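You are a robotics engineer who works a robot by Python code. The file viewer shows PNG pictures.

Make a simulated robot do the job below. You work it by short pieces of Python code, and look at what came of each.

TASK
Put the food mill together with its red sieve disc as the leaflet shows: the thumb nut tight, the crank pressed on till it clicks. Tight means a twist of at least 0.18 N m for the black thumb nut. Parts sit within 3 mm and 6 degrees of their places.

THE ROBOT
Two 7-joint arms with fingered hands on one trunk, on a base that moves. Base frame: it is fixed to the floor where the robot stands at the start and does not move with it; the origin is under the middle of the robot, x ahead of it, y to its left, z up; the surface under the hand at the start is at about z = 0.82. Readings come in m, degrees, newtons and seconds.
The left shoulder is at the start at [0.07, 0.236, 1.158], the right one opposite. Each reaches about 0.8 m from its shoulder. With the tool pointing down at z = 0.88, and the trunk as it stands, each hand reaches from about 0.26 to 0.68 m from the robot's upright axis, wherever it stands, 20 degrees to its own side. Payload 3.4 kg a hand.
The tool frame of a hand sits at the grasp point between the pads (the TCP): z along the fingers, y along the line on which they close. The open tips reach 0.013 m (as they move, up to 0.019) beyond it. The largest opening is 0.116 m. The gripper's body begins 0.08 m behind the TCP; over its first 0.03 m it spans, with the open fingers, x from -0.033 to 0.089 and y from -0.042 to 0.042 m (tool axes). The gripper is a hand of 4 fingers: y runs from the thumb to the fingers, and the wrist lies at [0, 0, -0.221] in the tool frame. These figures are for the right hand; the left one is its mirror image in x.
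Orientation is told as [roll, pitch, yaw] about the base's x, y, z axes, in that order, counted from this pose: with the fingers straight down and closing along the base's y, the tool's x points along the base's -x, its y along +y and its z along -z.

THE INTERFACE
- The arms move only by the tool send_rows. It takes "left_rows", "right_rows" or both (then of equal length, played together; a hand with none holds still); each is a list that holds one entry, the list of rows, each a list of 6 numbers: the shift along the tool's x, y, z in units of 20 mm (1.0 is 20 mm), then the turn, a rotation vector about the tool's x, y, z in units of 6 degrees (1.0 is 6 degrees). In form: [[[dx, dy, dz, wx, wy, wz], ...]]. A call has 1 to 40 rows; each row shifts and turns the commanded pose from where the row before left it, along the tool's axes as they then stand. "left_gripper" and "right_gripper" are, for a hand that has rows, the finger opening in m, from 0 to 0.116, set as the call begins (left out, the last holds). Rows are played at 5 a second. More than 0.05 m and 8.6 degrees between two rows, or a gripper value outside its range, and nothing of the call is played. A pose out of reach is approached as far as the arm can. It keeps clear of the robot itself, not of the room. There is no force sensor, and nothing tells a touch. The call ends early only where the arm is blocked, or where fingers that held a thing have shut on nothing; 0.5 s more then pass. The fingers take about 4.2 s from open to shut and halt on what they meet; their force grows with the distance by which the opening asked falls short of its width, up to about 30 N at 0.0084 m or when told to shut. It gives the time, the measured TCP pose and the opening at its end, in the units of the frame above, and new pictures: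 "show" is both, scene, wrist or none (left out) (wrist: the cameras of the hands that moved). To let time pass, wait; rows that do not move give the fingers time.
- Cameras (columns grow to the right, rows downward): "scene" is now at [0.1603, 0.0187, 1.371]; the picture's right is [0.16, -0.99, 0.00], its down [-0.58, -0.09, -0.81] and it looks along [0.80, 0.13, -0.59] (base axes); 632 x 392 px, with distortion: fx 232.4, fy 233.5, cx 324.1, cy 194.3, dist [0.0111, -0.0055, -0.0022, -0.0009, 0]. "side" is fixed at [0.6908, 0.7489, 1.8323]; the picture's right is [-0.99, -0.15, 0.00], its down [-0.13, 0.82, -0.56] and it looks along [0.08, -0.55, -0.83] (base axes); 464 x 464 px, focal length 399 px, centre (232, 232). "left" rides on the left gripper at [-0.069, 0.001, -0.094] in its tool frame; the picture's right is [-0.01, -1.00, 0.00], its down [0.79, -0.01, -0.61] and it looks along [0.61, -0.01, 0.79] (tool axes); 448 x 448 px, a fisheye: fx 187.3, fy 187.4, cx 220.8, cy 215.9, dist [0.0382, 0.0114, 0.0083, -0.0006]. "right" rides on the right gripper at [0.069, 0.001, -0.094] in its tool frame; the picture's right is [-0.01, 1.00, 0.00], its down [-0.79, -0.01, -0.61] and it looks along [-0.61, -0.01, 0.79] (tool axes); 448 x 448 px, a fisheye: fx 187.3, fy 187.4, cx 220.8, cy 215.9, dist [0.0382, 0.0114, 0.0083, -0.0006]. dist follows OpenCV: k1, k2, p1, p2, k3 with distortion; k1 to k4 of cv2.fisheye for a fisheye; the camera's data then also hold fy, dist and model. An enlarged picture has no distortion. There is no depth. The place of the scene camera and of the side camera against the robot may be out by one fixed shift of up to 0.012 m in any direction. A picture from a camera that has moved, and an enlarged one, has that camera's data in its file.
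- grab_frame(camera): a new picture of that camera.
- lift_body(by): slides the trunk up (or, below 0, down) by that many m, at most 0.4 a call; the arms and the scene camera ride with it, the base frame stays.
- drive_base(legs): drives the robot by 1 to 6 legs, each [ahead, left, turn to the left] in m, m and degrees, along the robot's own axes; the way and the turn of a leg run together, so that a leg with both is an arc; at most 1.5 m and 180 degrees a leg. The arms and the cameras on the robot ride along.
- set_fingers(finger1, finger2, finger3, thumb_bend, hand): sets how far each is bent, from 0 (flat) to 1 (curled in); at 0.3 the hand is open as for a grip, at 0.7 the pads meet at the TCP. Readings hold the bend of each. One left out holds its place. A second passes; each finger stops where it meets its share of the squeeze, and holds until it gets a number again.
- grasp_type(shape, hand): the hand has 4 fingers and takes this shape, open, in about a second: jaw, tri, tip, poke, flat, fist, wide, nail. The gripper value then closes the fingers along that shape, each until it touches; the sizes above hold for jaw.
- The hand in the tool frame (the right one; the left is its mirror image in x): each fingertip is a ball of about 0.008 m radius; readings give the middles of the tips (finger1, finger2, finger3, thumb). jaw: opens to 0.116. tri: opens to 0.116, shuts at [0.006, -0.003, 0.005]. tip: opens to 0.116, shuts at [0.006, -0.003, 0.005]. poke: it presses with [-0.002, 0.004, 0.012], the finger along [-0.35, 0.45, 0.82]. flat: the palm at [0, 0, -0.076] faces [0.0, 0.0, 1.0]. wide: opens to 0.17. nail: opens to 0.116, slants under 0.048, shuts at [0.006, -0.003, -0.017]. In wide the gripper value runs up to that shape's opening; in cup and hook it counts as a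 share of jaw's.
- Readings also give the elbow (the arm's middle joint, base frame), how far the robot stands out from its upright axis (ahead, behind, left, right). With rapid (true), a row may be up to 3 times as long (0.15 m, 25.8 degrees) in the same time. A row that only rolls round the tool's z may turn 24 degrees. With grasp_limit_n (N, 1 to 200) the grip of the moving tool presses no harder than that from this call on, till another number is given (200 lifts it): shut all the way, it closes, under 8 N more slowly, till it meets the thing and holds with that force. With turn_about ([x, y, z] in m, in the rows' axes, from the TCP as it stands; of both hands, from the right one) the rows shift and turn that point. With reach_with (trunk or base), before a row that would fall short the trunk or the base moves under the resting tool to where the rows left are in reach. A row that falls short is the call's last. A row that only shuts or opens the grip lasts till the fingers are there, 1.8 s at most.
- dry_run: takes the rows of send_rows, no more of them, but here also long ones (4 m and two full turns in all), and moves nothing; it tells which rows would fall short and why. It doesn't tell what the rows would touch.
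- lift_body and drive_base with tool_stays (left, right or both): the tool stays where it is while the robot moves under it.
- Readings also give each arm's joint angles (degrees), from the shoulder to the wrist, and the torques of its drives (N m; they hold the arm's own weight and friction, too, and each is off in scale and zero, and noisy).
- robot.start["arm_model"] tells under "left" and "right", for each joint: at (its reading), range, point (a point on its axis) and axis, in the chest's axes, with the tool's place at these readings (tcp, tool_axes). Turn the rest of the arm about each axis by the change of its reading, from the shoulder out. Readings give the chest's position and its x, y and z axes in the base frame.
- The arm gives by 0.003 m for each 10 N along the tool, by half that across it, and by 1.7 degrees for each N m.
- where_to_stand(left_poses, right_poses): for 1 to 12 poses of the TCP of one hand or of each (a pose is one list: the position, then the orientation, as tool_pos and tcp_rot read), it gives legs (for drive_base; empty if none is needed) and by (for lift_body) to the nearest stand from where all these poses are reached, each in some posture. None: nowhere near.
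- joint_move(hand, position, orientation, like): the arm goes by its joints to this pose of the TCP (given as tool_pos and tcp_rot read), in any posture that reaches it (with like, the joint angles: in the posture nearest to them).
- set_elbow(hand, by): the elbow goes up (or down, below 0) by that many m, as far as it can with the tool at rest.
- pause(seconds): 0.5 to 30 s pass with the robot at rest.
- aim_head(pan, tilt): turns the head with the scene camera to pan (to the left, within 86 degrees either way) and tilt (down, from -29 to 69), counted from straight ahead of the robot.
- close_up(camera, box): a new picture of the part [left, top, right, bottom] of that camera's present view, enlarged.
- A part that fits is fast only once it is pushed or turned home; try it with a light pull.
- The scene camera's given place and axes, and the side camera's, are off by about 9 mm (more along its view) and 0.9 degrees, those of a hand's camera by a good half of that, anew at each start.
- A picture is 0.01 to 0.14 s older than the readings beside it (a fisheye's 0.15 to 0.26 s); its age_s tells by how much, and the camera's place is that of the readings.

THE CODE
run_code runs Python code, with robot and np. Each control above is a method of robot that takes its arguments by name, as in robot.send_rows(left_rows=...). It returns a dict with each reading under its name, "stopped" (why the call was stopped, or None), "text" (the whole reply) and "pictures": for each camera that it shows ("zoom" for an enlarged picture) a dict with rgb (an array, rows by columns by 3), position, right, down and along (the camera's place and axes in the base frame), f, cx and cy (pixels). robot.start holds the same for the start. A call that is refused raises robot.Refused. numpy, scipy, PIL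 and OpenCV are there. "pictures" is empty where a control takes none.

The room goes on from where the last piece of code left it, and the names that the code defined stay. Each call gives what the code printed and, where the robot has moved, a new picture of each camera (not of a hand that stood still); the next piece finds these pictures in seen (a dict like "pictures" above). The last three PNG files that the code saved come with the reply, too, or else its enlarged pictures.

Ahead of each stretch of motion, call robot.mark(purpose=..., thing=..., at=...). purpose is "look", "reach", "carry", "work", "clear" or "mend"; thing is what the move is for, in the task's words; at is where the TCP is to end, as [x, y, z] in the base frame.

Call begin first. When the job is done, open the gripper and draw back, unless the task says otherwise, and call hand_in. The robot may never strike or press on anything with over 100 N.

Request:
begin()

```text
The code runs in /workdir/runs/start0.
t: 0.0
left_tool_pos: [0.425, 0.398, 1.2544]
left_tcp_rot: [0.0, 0.0, 0.0]
left_opening: 0.1158
left_shape: jaw
left_bend: [0.3, 0.3, 0.3, 0.3]
left_fingertips: [[-0.0191, 0.0661, 0.0049], [0.0186, 0.066, 0.0049], [0.019, -0.0653, 0.0053], [-0.0192, -0.0663, 0.0049]]
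left_joint angles: [-11.0, 140.3, 23.1, 71.8, -43.1, 107.5, -84.7]
left_joint torques: [5.94, 8.45, 3.29, -3.67, 0.05, -0.15, 0.02]
left_elbow: [0.1354, 0.4027, 1.3665]
right_tool_pos: [0.5504, -0.0697, 1.1603]
right_tcp_rot: [-0.1, 0.1, -0.1]
right_opening: 0.1159
right_shape: jaw
right_bend: [0.3, 0.3, 0.3, 0.3]
right_fingertips: [[0.0193, 0.0662, 0.006], [-0.0194, 0.0658, 0.005], [-0.0187, -0.0661, 0.0051], [0.0198, -0.0662, 0.0042]]
right_joint angles: [108.5, 6.5, -74.4, 47.1, -88.0, 115.2, 133.6]
right_joint torques: [13.2, 1.29, 4.53, 0.23, -0.18, 0.04, -0.04]
right_elbow: [0.328, -0.2393, 1.2511]
trunk travel left (down, up): [-0.664, 0.276]
robot x, y, heading: [0.0003, -0.0017, -0.0]
stands out: [0.601, 0.263, 0.476, 0.312]
chest position: [0.0025, 0.0009, 1.1579]
chest axes: [[1.0, 0.0, -0.0028], [0.0, 1.0, -0.0011], [0.0028, 0.0011, 1.0]]
head pan, tilt: [9.2, 35.7]
at 0 s; pictures: scene, right, left, side
```

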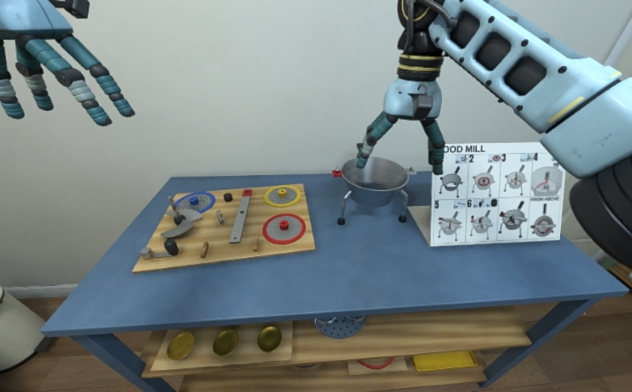

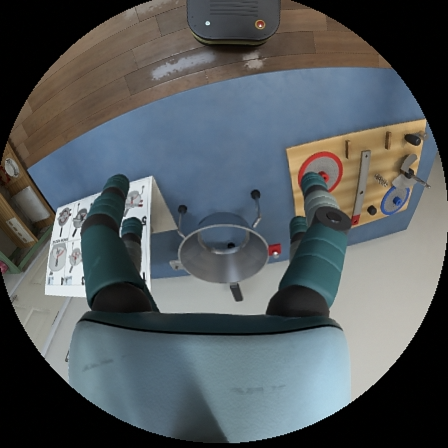

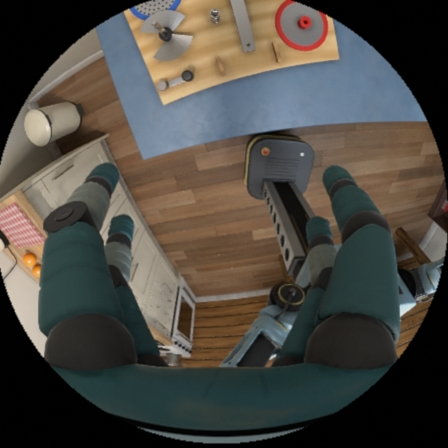

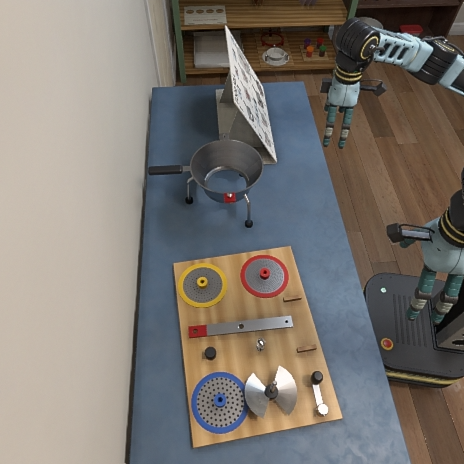

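```python
from PIL import Image
import cv2, os
print(robot.start.keys())
print({k:(v if k!='rgb' else v.shape) for k,v in robot.start['pictures']['scene'].items()})
print(robot.start['arm_model'])
def cu(cam, box, name=None):
    r = robot.close_up(camera=cam, box=box)
    p = r['pictures']['zoom']
    if name: Image.fromarray(p['rgb']).save(name)
    return p
a=cu('scene',[425,135,570,250],'a.png')
b=cu('scene',[430,150,502,200],'b.png')
c=cu('scene',[497,150,569,200],'c.png')
print({k:(v if k!='rgb' else v.shape) for k,v in a.items()})
```

```text
dict_keys(['stopped', 'text', 't', 'left_tool_pos', 'left_tcp_rot', 'left_opening', 'left_shape', 'left_bend', 'left_fingertips', 'left_joint angles', 'left_joint torques', 'left_elbow', 'right_tool_pos', 'right_tcp_rot', 'right_opening', 'right_shape', 'right_bend', 'right_fingertips', 'right_joint angles', 'right_joint torques', 'right_elbow', 'trunk travel left (down, up)', 'robot x, y, heading', 'stands out', 'chest position', 'chest axes', 'head pan, tilt', 'pictures', 'arm_model'])
{'position': array([0.1603, 0.0187, 1.371 ]), 'right': array([ 1.601e-01, -9.871e-01,  6.000e-04]), 'down': array([-0.5778, -0.0942, -0.8107]), 'along': array([ 0.8003,  0.1294, -0.5854]), 'f': 232.4, 'cx': 324.1, 'cy': 194.3, 'fy': 233.5, 'dist': array([ 0.0111, -0.0055, -0.0022, -0.0009,  0.    ]), 'model': 'radial', 'age_s': 0.1, 'rgb': (392, 632, 3)}
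{'left': {'at': [-10.97, 140.31, 23.12, 71.83, -43.15, 107.53, -84.7], 'range': [[-66.0, 170.0], [-23.0, 147.0], [-147.0, 147.0], [2.0, 144.0], [-164.0, 164.0], [-115.0, 115.0], [-172.0, 172.0]], 'point': [[0.0667, 0.1679, 0.0005], [0.0667, 0.2348, 0.0005], [0.0786, 0.2871, 0.0626], [0.1335, 0.4006, 0.2096], [0.221, 0.4121, 0.2592], [0.4166, 0.3939, 0.3223], [0.4169, 0.3939, 0.2673]], 'axis': [[0.0, -1.0, -0.0011], [0.9823, 0.0002, -0.1876], [-0.1443, -0.6378, -0.7566], [0.2755, 0.7084, -0.6498], [-0.948, 0.0883, -0.3057], [0.0921, 0.9957, 0.0019], [-0.0049, -0.0015, 1.0]], 'slides': [False, False, False, False, False, False, False], 'tcp': [0.4177, 0.3942, 0.1009], 'tool_axes': [[-1.0, -0.0002, -0.0049], [-0.0002, 1.0, 0.0015], [0.0049, 0.0015, -1.0]]}, 'right': {'at': [108.5, 6.48, -74.36, 47.06, -87.97, 115.23, 133.58], 'range': [[-66.0, 170.0], [-23.0, 147.0], [-147.0, 147.0], [2.0, 144.0], [-164.0, 164.0], [-115.0, 115.0], [-172.0, 172.0]], 'point': [[0.0667, -0.1705, 0.0001], [0.0667, -0.2374, 0.0], [0.144, -0.2467, 0.0261], [0.3247, -0.2409, 0.0953], [0.4076, -0.2015, 0.138], [0.5425, -0.0729, 0.2267], [0.5427, -0.0728, 0.1717]], 'axis': [[0.0, -1.0, -0.0011], [0.32, 0.001, -0.9474], [0.9413, -0.1133, 0.3179], [-0.337, -0.2688, 0.9023], [0.6535, 0.623, 0.4298], [-0.6892, 0.7245, -0.0022], [0.0043, 0.001, -1.0]], 'slides': [False, False, False, False, False, False, False], 'tcp': [0.5434, -0.0727, 0.0053], 'tool_axes': [[-1.0, 0.0001, -0.0043], [0.0001, 1.0, 0.001], [0.0043, 0.001, -1.0]]}}
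{'position': array([0.1603, 0.0187, 1.371 ]), 'right': array([ 1.601e-01, -9.871e-01,  6.000e-04]), 'down': array([-0.5778, -0.0942, -0.8107]), 'along': array([ 0.8003,  0.1294, -0.5854]), 'f': 789.6, 'cx': -272.2, 'cy': 199.4, 'age_s': 0.1, 'rgb': (389, 632, 3)}
at 0 s; pictures: a.png, b.png, c.png
```

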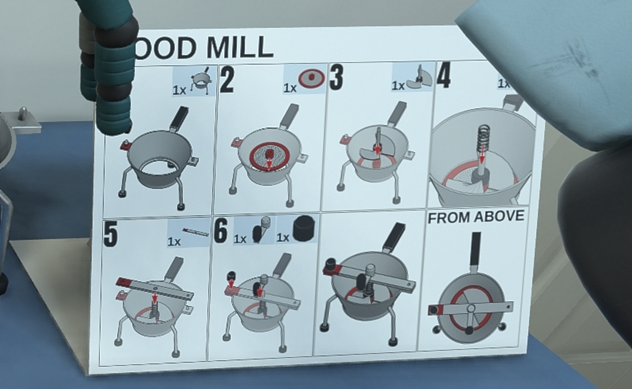

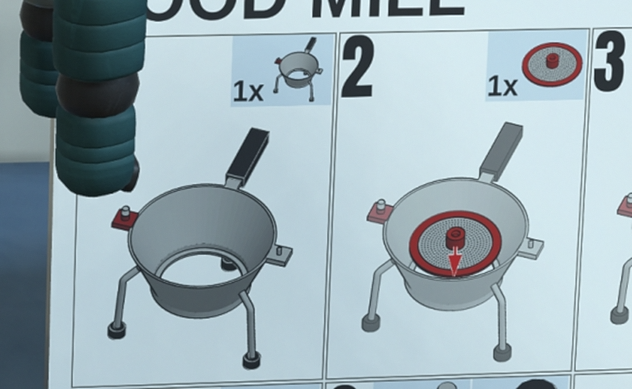

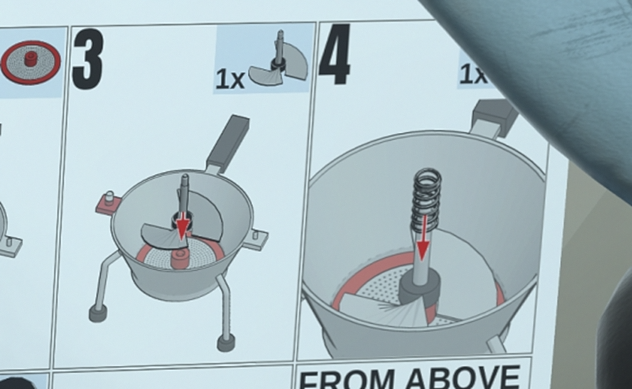

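```python
a=cu('scene',[432,195,470,245],'a.png')
b=cu('scene',[464,195,502,245],'b.png')
c=cu('scene',[495,195,566,245],'c.png')
```

```text
at 0 s; pictures: a.png, b.png, c.png
```

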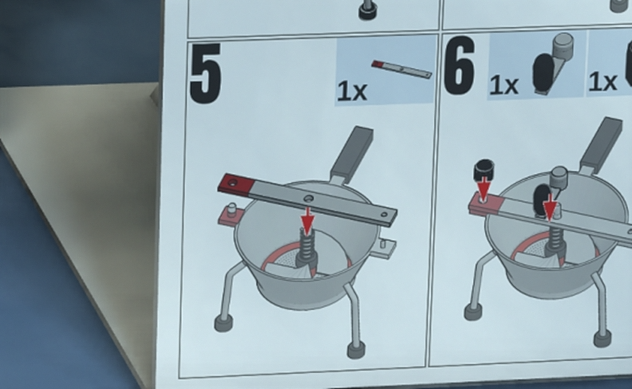

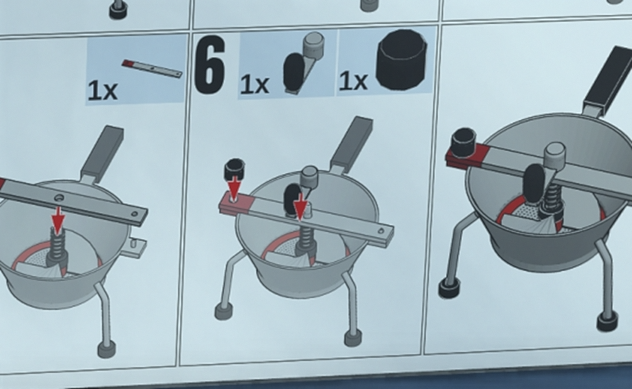

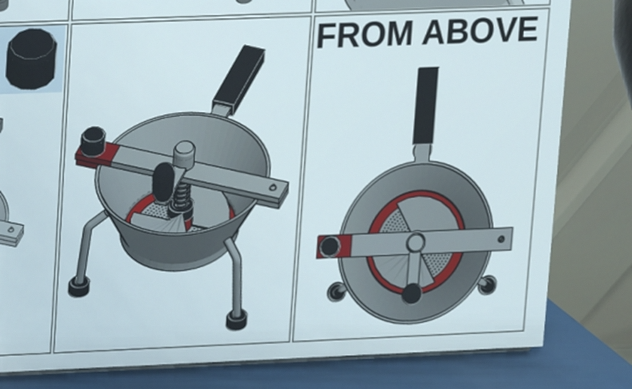

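```python
s1=cu('side',[165,240,350,450],'a.png')
s2=cu('side',[140,120,280,240],'b.png')
s3=cu('scene',[125,175,325,280],'c.png')
```

```text
at 0 s; pictures: a.png, b.png, c.png
```

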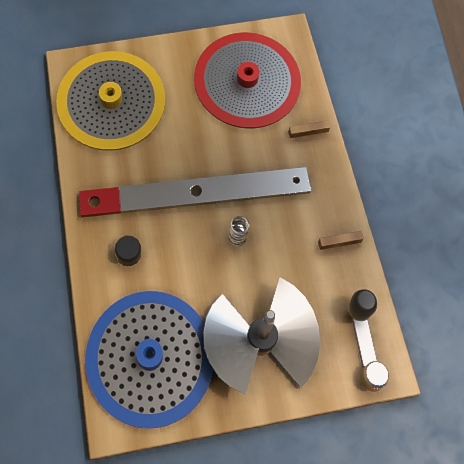

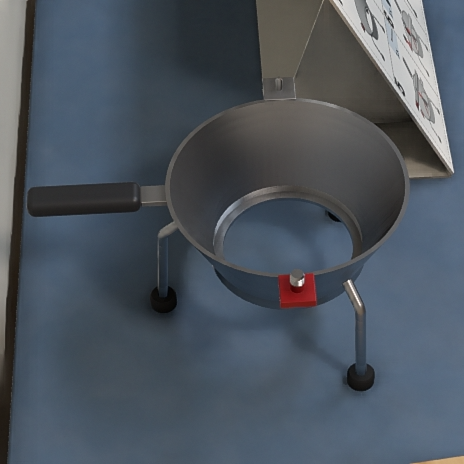

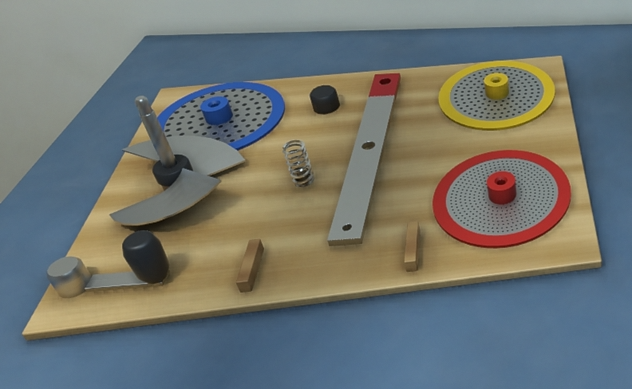

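```python
def mont(ps,name,cols=2):
    ims=[p['rgb'] for p in ps]
    h=max(i.shape[0] for i in ims); w=max(i.shape[1] for i in ims)
    rows=(len(ims)+cols-1)//cols
    M=np.zeros((rows*h,cols*w,3),np.uint8)
    for k,i in enumerate(ims):
        M[(k//cols)*h:(k//cols)*h+i.shape[0],(k%cols)*w:(k%cols)*w+i.shape[1]]=i
    Image.fromarray(M).save(name)
Z={}
Z['sc_crank']=cu('scene',[130,230,190,268],'a.png')
Z['sc_blade']=cu('scene',[150,192,215,242],'b.png')
Z['sc_mid']=cu('scene',[200,185,275,250],'c.png')
```

```text
at 0 s; pictures: a.png, b.png, c.png
```

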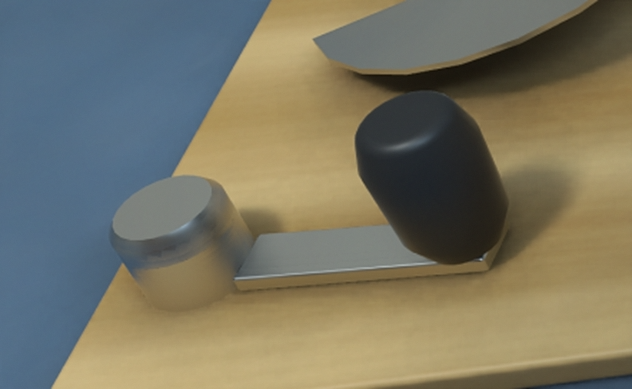

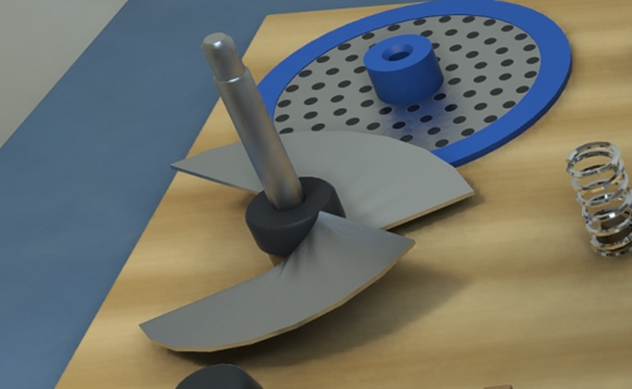

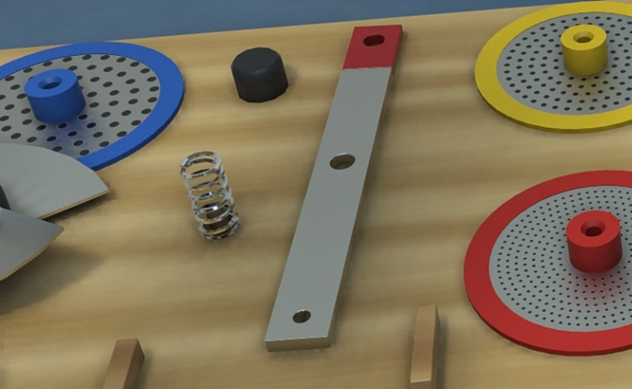

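```python
Z['sd_crank']=cu('side',[285,360,350,425],'a.png')
Z['sd_blade']=cu('side',[238,358,303,423],'b.png')
Z['sd_mid']=cu('side',[185,300,265,380],'c.png')
```

```text
at 0 s; pictures: a.png, b.png, c.png
```

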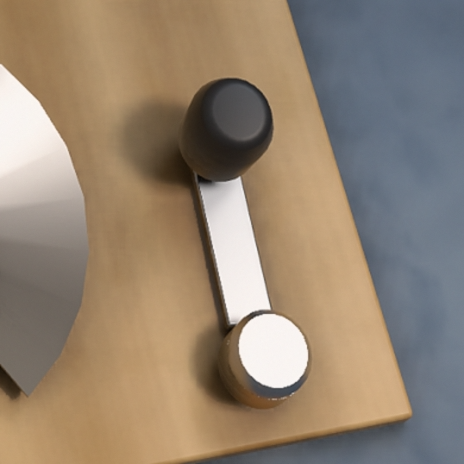

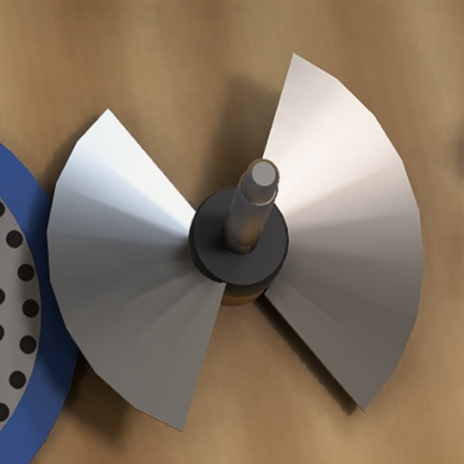

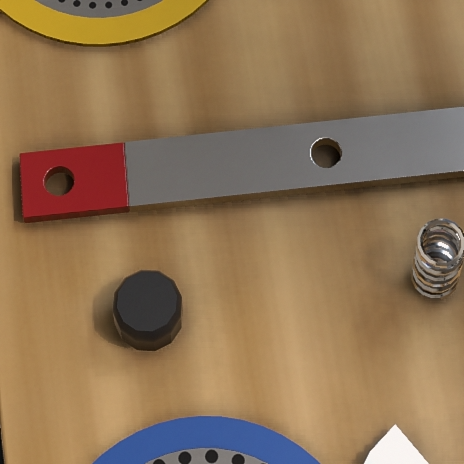

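```python
Z['L_all']=cu('left',[120,0,350,110],'a.png')
Z['R_bowl']=cu('right',[160,180,290,310],'b.png')
Z['R_board']=cu('right',[280,110,430,250],'c.png')
for k in ['L_all','R_bowl','R_board']:
    print({kk:(v if kk!='rgb' else v.shape) for kk,v in Z[k].items()})
```

```text
{'position': array([0.4942, 0.3975, 1.3485]), 'right': array([ 1.13e-02, -1.00e+00,  1.00e-04]), 'down': array([-0.795 , -0.009 ,  0.6065]), 'along': array([-0.6065, -0.007 , -0.795 ]), 'f': 104.4, 'cx': 223.8, 'cy': 223.8, 'age_s': 0.238, 'rgb': (448, 448, 3)}
{'position': array([ 0.4814, -0.07  ,  1.2545]), 'right': array([ 0.0097,  1.    , -0.0014]), 'down': array([ 0.796 , -0.0069,  0.6052]), 'along': array([ 0.6052, -0.007 , -0.7961]), 'f': 574.2, 'cx': 208.3, 'cy': 119.1, 'age_s': 0.224, 'rgb': (448, 448, 3)}
{'position': array([ 0.4814, -0.07  ,  1.2545]), 'right': array([ 0.0097,  1.    , -0.0014]), 'down': array([ 0.796 , -0.0069,  0.6052]), 'along': array([ 0.6052, -0.007 , -0.7961]), 'f': 184.3, 'cx': 52.7, 'cy': 395.0, 'age_s': 0.224, 'rgb': (448, 448, 3)}
at 0 s; pictures: a.png, b.png, c.png
```

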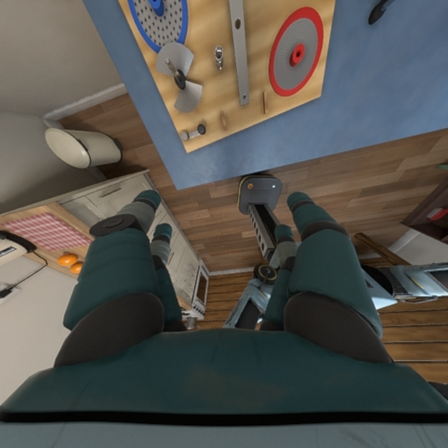

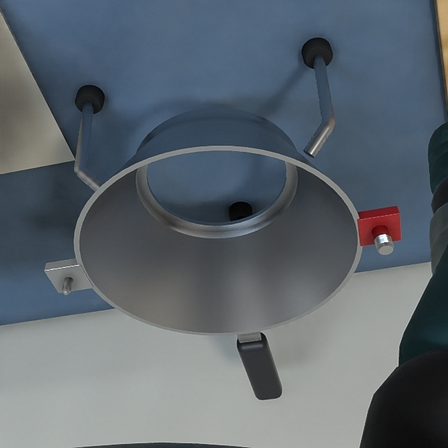

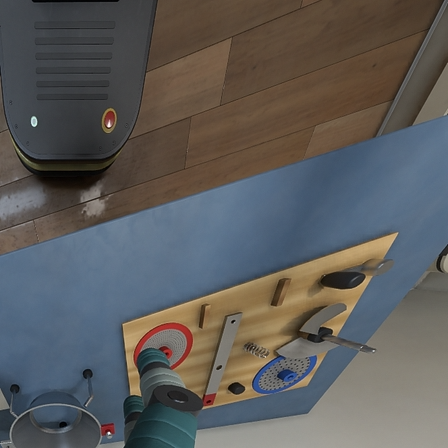

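```python
from scipy.spatial.transform import Rotation as Rot
from scipy.optimize import least_squares
np.set_printoptions(precision=4,suppress=True,linewidth=150)
def Rc(p): return np.array([p['right'],p['down'],p['along']],float)  # rows
def ray(p,u,v):
    f=p['f']; fy=p.get('fy',f)
    m=p.get('model')
    if m is None or 'dist' not in p:
        d=np.array([(u-p['cx'])/f,(v-p['cy'])/fy,1.])
    else:
        K=np.array([[f,0,p['cx']],[0,fy,p['cy']],[0,0,1.]])
        pt=np.array([[[u,v]]],float)
        if m=='radial': x=cv2.undistortPoints(pt,K,np.array(p['dist'],float))[0,0]
        else: x=cv2.fisheye.undistortPoints(pt,K,np.array(p['dist'],float))[0,0]
        d=np.array([x[0],x[1],1.])
    d=Rc(p).T@d
    return np.array(p['position'],float), d/np.linalg.norm(d)
def proj(p,X):
    X=np.atleast_2d(np.array(X,float))
    c=(X-p['position'])@Rc(p).T
    f=p['f']; fy=p.get('fy',f); m=p.get('model')
    if m is None or 'dist' not in p:
        x=c[:,0]/c[:,2]; y=c[:,1]/c[:,2]
    elif m=='radial':
        x=c[:,0]/c[:,2]; y=c[:,1]/c[:,2]; k1,k2,p1,p2,k3=p['dist']; r2=x*x+y*y
        s=1+k1*r2+k2*r2**2+k3*r2**3
        x,y=x*s+2*p1*x*y+p2*(r2+2*x*x), y*s+p1*(r2+2*y*y)+2*p2*x*y
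    else:
        r=np.hypot(c[:,0],c[:,1]); th=np.arctan2(r,c[:,2]); k=p['dist']
        td=th*(1+k[0]*th**2+k[1]*th**4+k[2]*th**6+k[3]*th**8)
        x=c[:,0]/np.maximum(r,1e-9)*td; y=c[:,1]/np.maximum(r,1e-9)*td
    return np.stack([f*x+p['cx'],fy*y+p['cy']],1).squeeze()
def tri(rays):
    A=np.zeros((3,3)); b=np.zeros(3)
    for o,d in rays:
        M=np.eye(3)-np.outer(d,d); A+=M; b+=M@o
    X=np.linalg.solve(A,b)
    return X,[round(float(np.linalg.norm(np.cross(X-o,d))),4) for o,d in rays]
def onz(p,u,v,z):
    o,d=ray(p,u,v); return o+d*(z-o[2])/d[2]
P0=robot.start['pictures']
pts={'c_nl':((419,395),(24,333)),'c_nr':((304,14),(600,262)),'c_fr':((46,51),(563,56)),'c_fl':((89,459),(161,88)),
'red':((248,71),(502,180)),'yel':((110,92),(496,79)),'blue':((149,352),(215,104)),
'h_red':((94,201),(385,81)),'h_mid':((196,190),(368,145)),'h_end':((296,180),(347,227)),
'nut':((127,248),(324,93)),'shaft':((270,314),(141,99)),'knob':((365,301),(140,240)),'hub':((376,374),(64,267)),'spr':((239,225),(294,146))}
E={}
for k,(a_,b_) in pts.items():
    E[k],e=tri([ray(s1,*a_),ray(s3,*b_)]); print(k,E[k],e)
print(tri([ray(s2,297,276),ray(Z['R_bowl'],385,248)]), tri([ray(s2,278,79),ray(Z['R_bowl'],66,292)]))
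```

```text
c_nl [0.4601 0.5656 0.8506] [0.0098, 0.0098]
c_nr [0.6147 0.117  0.8402] [0.003, 0.003]
c_fr [0.9366 0.2282 0.849 ] [0.0031, 0.0031]
c_fl [0.7812 0.6748 0.8599] [0.0093, 0.0093]
red [0.6789 0.2281 0.8681] [0.0032, 0.0032]
yel [0.8407 0.2847 0.8729] [0.0034, 0.0034]
blue [0.7401 0.5723 0.8785] [0.0079, 0.0079]
h_red [0.8319 0.4191 0.8624] [0.0058, 0.0058]
h_mid [0.7192 0.3879 0.8604] [0.0059, 0.0059]
h_end [0.6065 0.3568 0.8568] [0.0059, 0.0059]
nut [0.7838 0.4691 0.8733] [0.0059, 0.0059]
shaft [0.6283 0.539  0.9706] [0.0074, 0.0074]
knob [0.5283 0.4935 0.8998] [0.0075, 0.0075]
hub [0.5091 0.558  0.8771] [0.0097, 0.0097]
spr [0.6665 0.4331 0.8967] [0.006, 0.006]
(array([0.8052, 0.0549, 0.9802]), [0.0022, 0.0022]) (array([ 0.8603, -0.1838,  0.9751]), [0.0035, 0.0035])
at 0 s; pictures: none, as the robot has not moved
```

```python
CUR=dict(P0)
def zoom_at(cam,X,half=None):
    p=CUR[cam]; u,v=proj(p,X); H,W=p['rgb'].shape[:2]
    if half is None: half=W/12
    hw=half; hh=half*H/W
    l=min(max(u-hw,0),W-2*hw); t=min(max(v-hh,0),H-2*hh)
    z=cu(cam,[float(l),float(t),float(l+2*hw),float(t+2*hh)]); z['cam']=cam
    return z
def grid(im,step=50,scale=1):
    im=cv2.resize(im,None,fx=scale,fy=scale,interpolation=cv2.INTER_CUBIC) if scale!=1 else im.copy()
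    H,W=im.shape[:2]
    for x in range(0,int(W/scale),step):
        cv2.line(im,(int(x*scale),0),(int(x*scale),6),(0,255,0),1); cv2.putText(im,str(x),(int(x*scale)+2,16),0,0.35,(0,255,0),1)
    for y in range(step,int(H/scale),step):
        cv2.line(im,(0,int(y*scale)),(6,int(y*scale)),(0,255,0),1); cv2.putText(im,str(y),(8,int(y*scale)+4),0,0.35,(0,255,0),1)
    return im
Z['L1']=cu('left',[140,40,215,115],'a.png')
Z['L2']=cu('left',[200,0,290,90],'b.png')
Z['L3']=cu('left',[270,25,330,70],'c.png')
for k in ['L1','L2','L3']: print(Z[k]['f'],Z[k]['cx'],Z[k]['cy'],Z[k]['along'])
print(onz(P0['side'],305,83,0.82),onz(P0['side'],408,464,0.82),onz(P0['scene'],42,331,0.82),onz(P0['scene'],629,290,0.82))
print(onz(P0['left'],143,159,0.82),onz(P0['left'],420,121,0.82),onz(P0['right'],380,68,0.82),onz(P0['right'],30,168,0.82))
print(tri([ray(P0['left'],265,152),ray(P0['right'],260,24),ray(P0['side'],386,344)]))
print(tri([ray(P0['left'],302,154),ray(P0['right'],207,23),ray(P0['side'],383,290)]))
```

```text
585.3 415.9 792.6 [-0.6065 -0.007  -0.795 ]
377.4 138.8 741.3 [-0.6065 -0.007  -0.795 ]
637.5 -185.6 1065.9 [-0.6065 -0.007  -0.795 ]
[ 0.6108 -0.6923  0.82  ] [0.3186 0.6249 0.82  ] [0.2984 0.6761 0.82  ] [ 0.6216 -0.7052  0.82  ]
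[0.3084 0.6347 0.82  ] [ 0.5256 -0.3146  0.82  ] [0.3712 0.3111 0.82  ] [ 0.6061 -0.707   0.82  ]
(array([0.1347, 0.1183, 0.2077]), [0.0051, 0.0101, 0.0098])
(array([ 0.1357, -0.1341,  0.206 ]), [0.0094, 0.0111, 0.0093])
at 0 s; pictures: a.png, b.png, c.png
```

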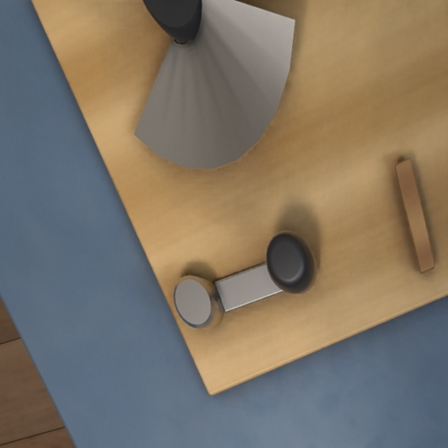

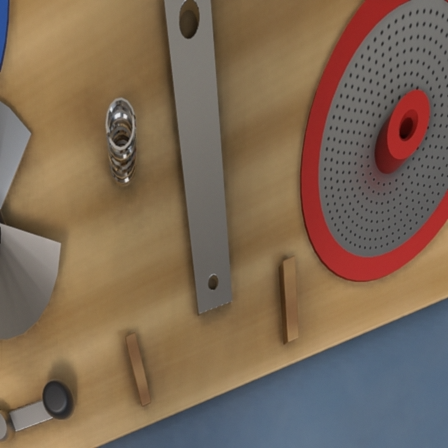

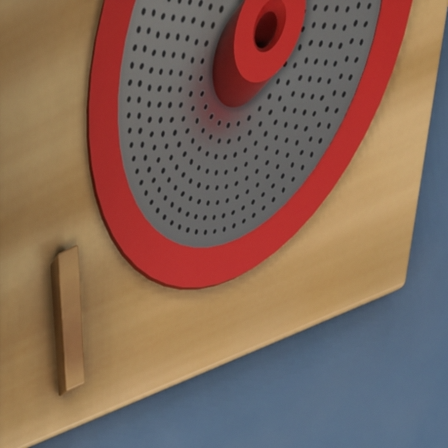

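```python
Z['L_base']=cu('left',[230,120,330,220]); Z['R_base']=cu('right',[180,0,290,75]); Z['sd_base']=cu('side',[344,265,464,395]); Z['sc_under']=cu('scene',[30,280,330,392]); Z['sc_under2']=cu('scene',[330,280,632,392])
Image.fromarray(np.hstack([grid(Z['L_base']['rgb']),grid(Z['R_base']['rgb']),grid(Z['sd_base']['rgb'])[:448]])).save('a.png')
Image.fromarray(np.hstack([grid(Z['sc_under']['rgb']),grid(Z['sc_under2']['rgb'])])).save('b.png')
print('leaflet top',tri([ray(P0['side'],226,26),ray(P0['right'],46,294)]))
```

```text
leaflet top (array([ 0.9208, -0.6208,  1.0732]), [0.0042, 0.0042])
at 0 s; pictures: a.png, b.png
```

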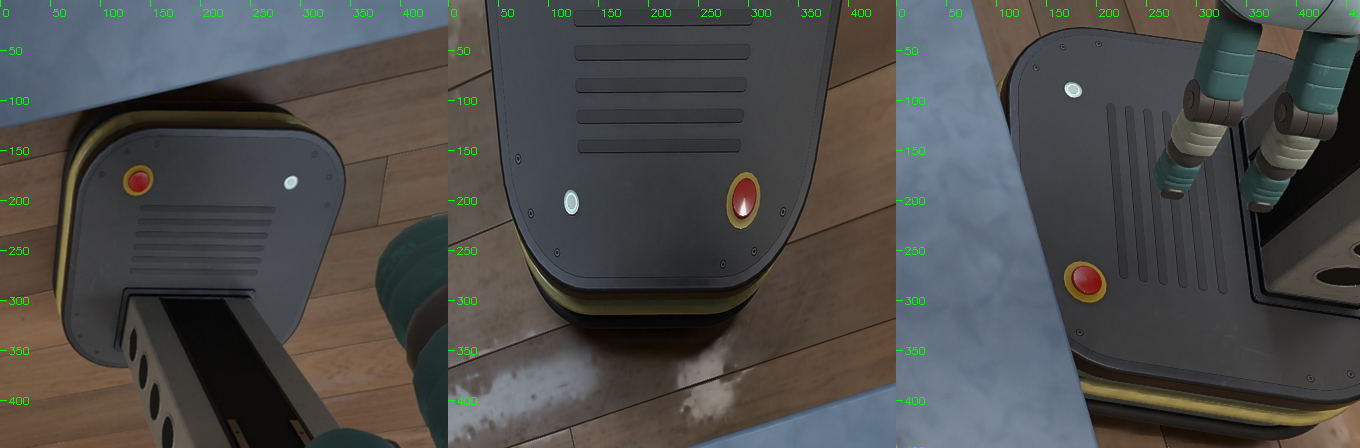

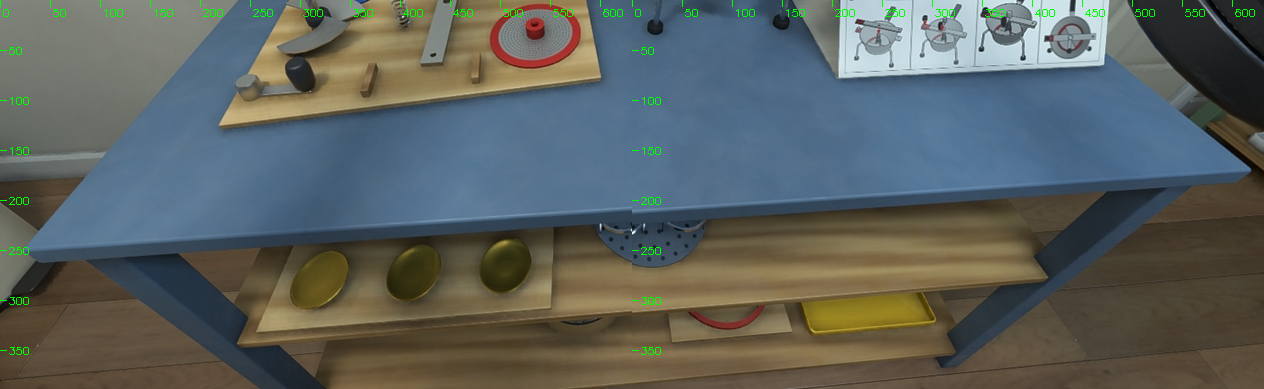

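```python
th=np.radians(12.9); nT=np.array([np.cos(th),np.sin(th),0]); tT=np.array([-np.sin(th),np.cos(th),0])
def nt(X): return np.round([X@nT,X@tT,X[2]],3)
for uv in [(200,128),(135,131),(100,147),(78,185),(63,320),(345,180),(320,140),(285,129)]:
    print(uv,onz(Z['L_base'],*uv,0.2))
print('bumper',onz(Z['L_base'],200,112,0.1),onz(Z['L_base'],88,132,0.1),onz(Z['L_base'],60,220,0.1),onz(Z['R_base'],200,314,0.1))
print('leg foot R',nt(onz(Z['sc_under2'],306,363,0)),nt(onz(Z['sc_under2'],322,367,0)))
print('corner',nt(onz(Z['sc_under2'],618,172,0.82)),nt(onz(Z['sc_under'],28,250,0.82)))
for z in [0.1,0.15,0.2,0.3,0.4,0.45,0.5]:
    print(z,'low shelf R',nt(onz(Z['sc_under2'],323,351,z)),'upper R',nt(onz(Z['sc_under2'],416,276,z)),'upper L',nt(onz(Z['sc_under'],238,345,z)))
print('leaflet',nt(onz(P0['scene'],430,246,0.82)),nt(onz(P0['scene'],561,240,0.82)), nt(tri([ray(P0['side'],233,103),ray(P0['right'],149,300)])[0]))
```

```text
(200, 128) [0.2201 0.0225 0.2   ]
(135, 131) [0.2145 0.1252 0.2   ]
(100, 147) [0.1895 0.1778 0.2   ]
(78, 185) [0.1283 0.2067 0.2   ]
(63, 320) [-0.1251  0.207   0.2   ]
(345, 180) [ 0.1416 -0.2367  0.2   ]
(320, 140) [ 0.2042 -0.1744  0.2   ]
(285, 129) [ 0.2202 -0.1132  0.2   ]
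bumper [ 0.2219 -0.0045  0.1   ] [0.1876 0.1828 0.1   ] [0.0313 0.2166 0.1   ] [ 0.2066 -0.0087  0.1   ]
leg foot R [ 0.477 -0.77   0.   ] [ 0.468 -0.802  0.   ]
corner [ 0.446 -0.823  0.82 ] [0.442 0.594 0.82 ]
0.1 low shelf R [ 0.471 -0.765  0.1  ] upper R [ 0.599 -1.081  0.1  ] upper L [0.579 0.771 0.1  ]
0.15 low shelf R [ 0.459 -0.735  0.15 ] upper R [ 0.581 -1.04   0.15 ] upper L [0.563 0.74  0.15 ]
0.2 low shelf R [ 0.447 -0.706  0.2  ] upper R [ 0.564 -0.998  0.2  ] upper L [0.546 0.709 0.2  ]
0.3 low shelf R [ 0.423 -0.647  0.3  ] upper R [ 0.53  -0.914  0.3  ] upper L [0.513 0.647 0.3  ]
0.4 low shelf R [ 0.398 -0.588  0.4  ] upper R [ 0.495 -0.83   0.4  ] upper L [0.481 0.585 0.4  ]
0.45 low shelf R [ 0.386 -0.559  0.45 ] upper R [ 0.478 -0.789  0.45 ] upper L [0.464 0.554 0.45 ]
0.5 low shelf R [ 0.374 -0.53   0.5  ] upper R [ 0.461 -0.747  0.5  ] upper L [0.448 0.523 0.5  ]
leaflet [ 0.629 -0.377  0.82 ] [ 0.625 -0.802  0.82 ] [ 0.766 -0.402  1.072]
at 0 s; pictures: none, as the robot has not moved
```

```python
E['stud']=np.array([0.8052,0.0549,0.9802]); E['pin']=np.array([0.8603,-0.1838,0.9751])
OBSP={}
def zoom_px(cam,u,v,half=None):
    p=CUR[cam]; H,W=p['rgb'].shape[:2]
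    if half is None: half=W/12
    hw=half; hh=half*H/W
    l=min(max(u-hw,0),W-2*hw); t=min(max(v-hh,0),H-2*hh)
    z=cu(cam,[float(l),float(t),float(l+2*hw),float(t+2*hh)]); z['cam']=cam
    return z
def crop(p,u,v,h=40,s=3):
    # sub picture, keeps camera model (pinhole only)
    u0=int(round(u))-h; v0=int(round(v))-h
    im=cv2.copyMakeBorder(p['rgb'],400,400,400,400,cv2.BORDER_CONSTANT)[v0+400:v0+400+2*h,u0+400:u0+400+2*h]
    q=dict(p); q['rgb']=cv2.resize(im,None,fx=s,fy=s,interpolation=cv2.INTER_CUBIC)
    q['f']=p['f']*s
    if 'fy' in p: q['fy']=p['fy']*s
    q['cx']=(p['cx']-u0+0.5)*s-0.5; q['cy']=(p['cy']-v0+0.5)*s-0.5
    return q
def sheet(ps,name,cols=5,step=40,labels=None):
    ims=[]
    for i,p in enumerate(ps):
        g=grid(p['rgb'] if isinstance(p,dict) else p,step)
        if labels: cv2.putText(g,str(labels[i]),(40,g.shape[0]-6),0,0.5,(255,0,255),1)
        ims.append({'rgb':g})
    mont(ims,name,cols)
names=['c_nl','c_nr','c_fr','c_fl','red','yel','blue','h_red','h_mid','h_end','nut','shaft','hub','stud','pin']
C0={'side':{},'scene':{}}
for k in names:
    for cam,src,i in (('side',s1,0),('scene',s3,1)):
        if k in pts:
            o,d=ray(src,*pts[k][i]); X=o+d
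        else: X=E[k]
        z=zoom_at(cam,X); Z[cam+'0_'+k]=z
        C0[cam][k]=crop(z,*proj(z,X))
sheet([C0['side'][k] for k in names],'a.png',labels=names)
sheet([C0['scene'][k] for k in names],'b.png',labels=names)
print(Z['side0_red']['f'],Z['scene0_red']['f'],Z['scene0_hub']['f'])
```

```text
2396.0 1389.6 1391.4
at 0 s; pictures: a.png, b.png
```

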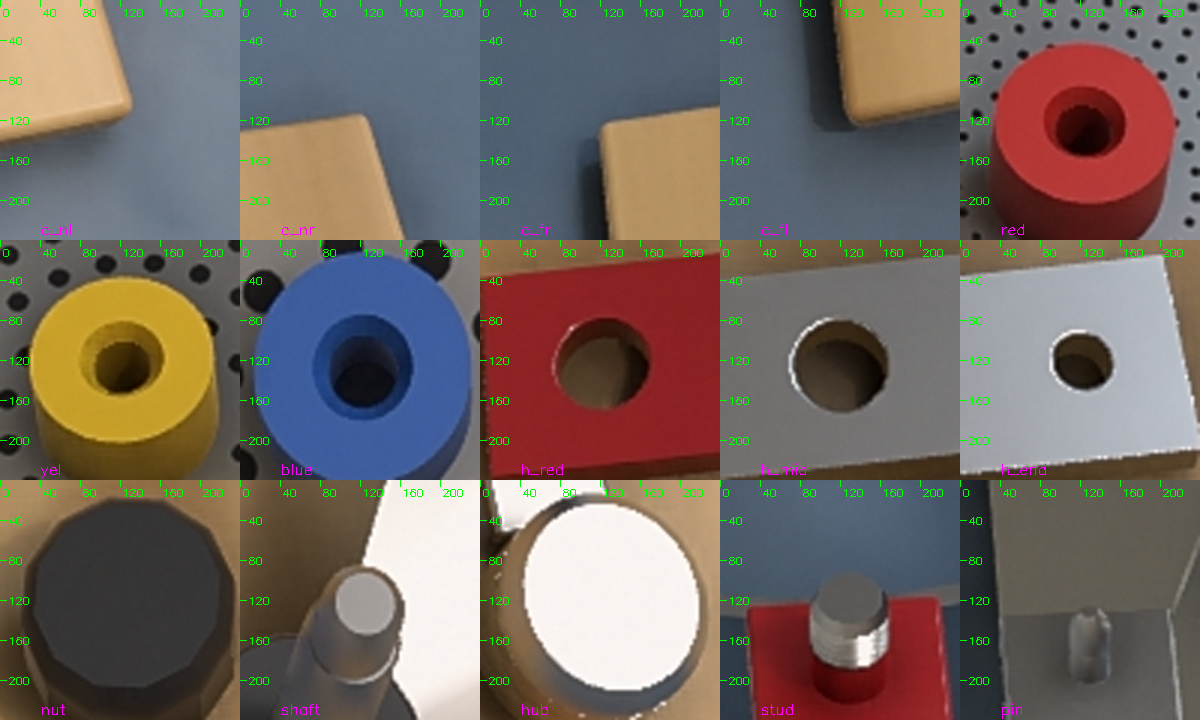

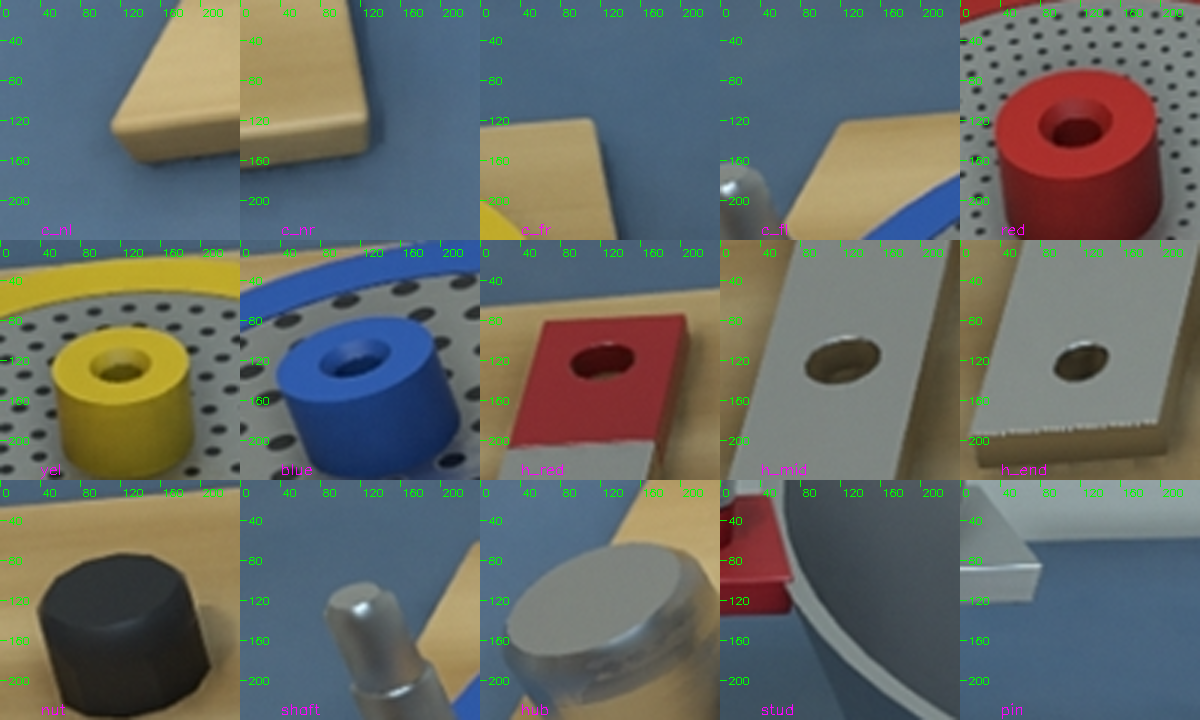

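```python
OBS=[]  # (name, pic(without rgb), u, v)
def light(p): return {k:v for k,v in p.items() if k!='rgb'}
def add(name,p,u,v,s=1.0): OBS.append((name,light(p),u,v,s))
for k,uv in dict(c_nl=(131,112),c_nr=(126,114),c_fr=(121,123),c_fl=(127,124),red=(125,122),yel=(122,119),blue=(123,127),h_red=(121.5,123.5),h_mid=(119,125),h_end=(121.5,120),nut=(127,114),shaft=(124.5,123),hub=(131,117),stud=(130,121),pin=(129,133)).items():
    add(k,C0['side'][k],*uv,2. if k[:2]=='c_' else 1.)
for k,uv in dict(c_nl=(111,127),c_nr=(128,117),c_fr=(114,118),c_fl=(119,122),red=(116,123),yel=(120.5,125),blue=(115,120),h_red=(122,120.5),h_mid=(122,120),h_end=(120.5,121),nut=(116,112),shaft=(113,116),hub=(115,120)).items():
    add(k,C0['scene'][k],*uv,2. if k[:2]=='c_' else 1.)
def cz(cam,u,v,h=40,s=3,half=None):
    o,d=ray(CUR[cam],u,v); z=zoom_px(cam,u,v,half); return crop(z,*proj(z,o+d),h,s)
T=[('stud','scene',336,169),('pin','scene',411,167),
('c_nl','left',164,105),('c_nr','left',340,58),('red','left',306,22),('h_end','left',249,45),('hub','left',162,86),('shaft','left',153,23),
('stud','right',276,253),('pin','right',177,268),('c_nr','right',286,148),('h_end','right',366,156),('h_mid','right',362,193),('h_red','right',356,220),('nut','right',372,211),('blue','right',398,201)]
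TC=[cz(c,u,v,half=(12 if c!='scene' else None)) for n,c,u,v in T]
print([round(t['f']) for t in TC])
sheet(TC,'a.png',4,labels=[t[0]+' '+t[1] for t in T])
```

```text
[4180, 4169, 5014, 3533, 854, 4543, 5014, 3148, 5014, 5014, 5014, 5014, 5014, 5014, 5014, 4436]
at 0 s; pictures: a.png
```

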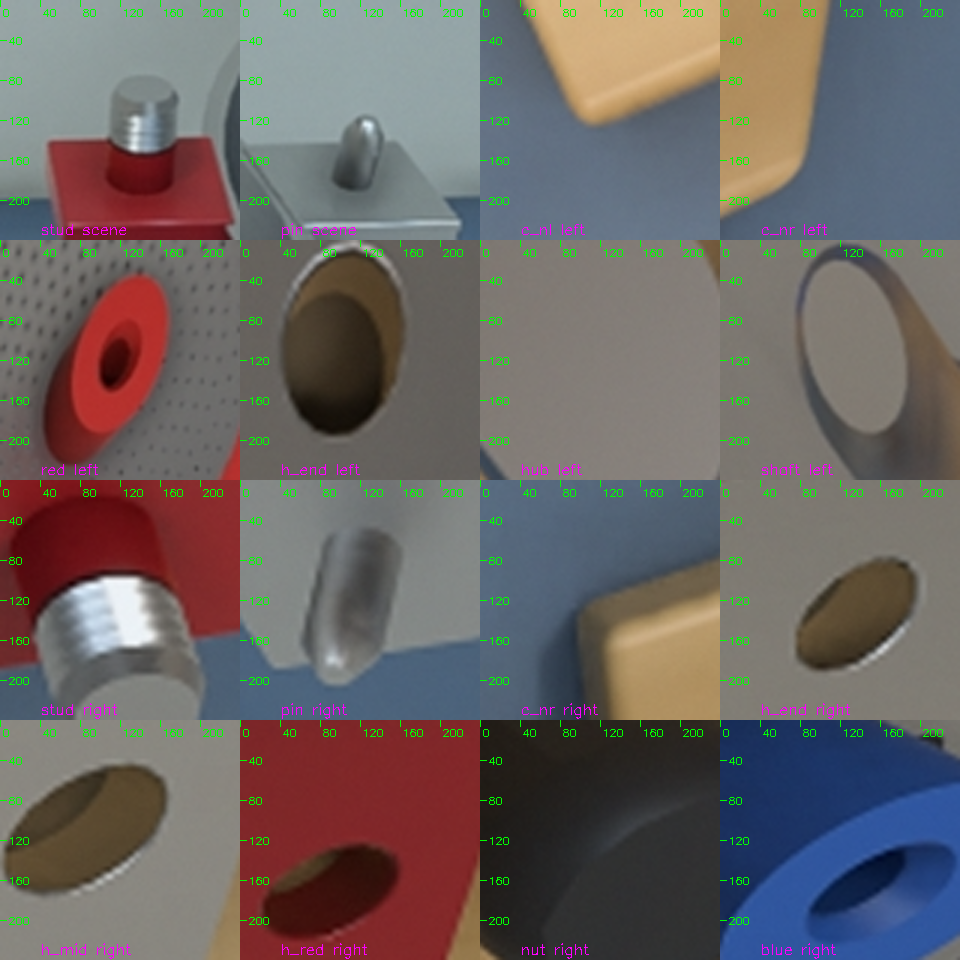

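```python
for i,uv in {0:(145,86),1:(127,120),2:(108,117),3:(86,168),4:(120,114),5:(103,98),7:(134,106),8:(137,235),9:(95,195),10:(125,152),11:(137,134),12:(86,110),13:(91,170),15:(162,172)}.items():
    add(T[i][0],TC[i],*uv,2. if T[i][0][:2]=='c_' or i in(8,9) else 1.)
CAMS=['scene','side','left','right']
CAL={c:np.zeros(6) for c in CAMS}
def corr(p,cal=None):
    c=(CAL if cal is None else cal)[p['cam']]
    R=Rc(p); U,_,Vt=np.linalg.svd(R); R=U@Vt
    q=dict(p); q['position']=np.array(p['position'])+R.T@c[:3]
    R2=Rot.from_rotvec(c[3:]).as_matrix().T@R
    q['right'],q['down'],q['along']=R2
    return q
SAMEZ=[['c_nl','c_nr','c_fr','c_fl'],['red','yel','blue'],['h_red','h_mid','h_end']]
def BA(verbose=True):
    nm=sorted({o[0] for o in OBS})
    x0=np.concatenate([CAL[c] for c in CAMS]+[E[n] for n in nm])
    def res(x):
        cal={c:x[6*i:6*i+6] for i,c in enumerate(CAMS)}; X={n:x[24+3*i:27+3*i] for i,n in enumerate(nm)}
        r=[]
        for n,p,u,v,s in OBS:
            o,d=ray(corr(p,cal),u,v); w=X[n]-o
            r+=list(np.cross(w,d)/(0.0003*s))
        for c in CAMS:
            sp,sr=(0.008,0.55) if c in('scene','side') else (0.003,0.3)
            r+=list(cal[c][:3]/sp)+list(np.degrees(cal[c][3:])/sr)
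        for g in SAMEZ:
            for n in g[1:]: r.append((X[n][2]-X[g[0]][2])/0.0002)
        return np.array(r)
    S=least_squares(res,x0,x_scale=0.01); x=S.x
    cov=np.linalg.inv(S.jac.T@S.jac); sd=np.sqrt(np.diag(cov))
    for i,c in enumerate(CAMS):
        CAL[c]=x[6*i:6*i+6]; print(c,CAL[c][:3]*1000,np.degrees(CAL[c][3:]))
    for i,n in enumerate(nm):
        E[n]=x[24+3*i:27+3*i]; print(n,E[n],sd[24+3*i:27+3*i]*1000)
    r=S.fun[:3*len(OBS)].reshape(-1,3); e=np.linalg.norm(r,axis=1)
    print([(o[0],o[1]['cam'],round(float(ee*0.3*o[4]),2)) for o,ee in zip(OBS,e) if ee>1])
BA()
print(np.linalg.norm(E['stud'][:2]-E['pin'][:2]),np.linalg.norm(E['h_red']-E['h_end']),np.linalg.norm(E['h_red']-E['h_mid']))
```

```text
scene [11.1859 13.0919  7.4001] [ 0.0892  1.1327 -0.4147]
side [-5.5897 -5.791  -8.5679] [ 0.2331  0.2825 -0.2578]
left [ 0.6551 -1.412   6.8724] [-0.3121 -0.2217 -0.0354]
right [ 2.1783  5.9844 -4.2058] [-0.3807  0.2671  0.1256]
blue [0.7478 0.5565 0.8514] [3.2255 3.4837 3.9685]
c_fl [0.7915 0.6618 0.8286] [3.5847 4.1101 4.112 ]
c_fr [0.9467 0.2046 0.8286] [4.1368 2.6297 4.1098]
c_nl [0.4592 0.5479 0.8286] [2.5573 3.4291 4.1074]
c_nr [0.6139 0.0915 0.8286] [2.5419 2.3037 4.1093]
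h_end [0.6079 0.3349 0.8373] [2.5323 2.4677 4.0269]
h_mid [0.7246 0.3667 0.8373] [2.9664 2.6428 4.0332]
h_red [0.8409 0.3984 0.8373] [3.5453 2.8587 4.033 ]
hub [0.5097 0.5406 0.8551] [2.5391 3.3415 3.9504]
nut [0.7911 0.4493 0.8506] [3.3206 3.01   3.9822]
pin [ 0.8592 -0.1803  0.9926] [3.7193 3.4123 3.2067]
red [0.6801 0.2049 0.8514] [2.7386 2.2642 3.9618]
shaft [0.6319 0.5223 0.9482] [2.698  3.2285 3.4168]
stud [0.8045 0.0553 0.9984] [3.2503 2.4727 3.1399]
yel [0.8482 0.2611 0.8513] [3.5312 2.5023 3.9625]
[]
0.24184859708295461 0.24149731892864734 0.12059636134208582
at 0 s; pictures: none, as the robot has not moved
```

```python
BC=(E['stud']+E['pin'])/2
print(BC)
Z['b_side']=zoom_at('side',[BC[0],BC[1],0.95],48); Z['b_scene']=zoom_at('scene',[BC[0],BC[1]+0.02,0.94],52); 
Z['R_bowl']['cam']='right'
for k,n in (('b_side','a.png'),('b_scene','b.png'),('R_bowl','c.png')):
    Image.fromarray(grid(Z[k]['rgb'],25,2)).save(n)
```

```text
[ 0.8318 -0.0625  0.9955]
at 0 s; pictures: a.png, b.png, c.png
```

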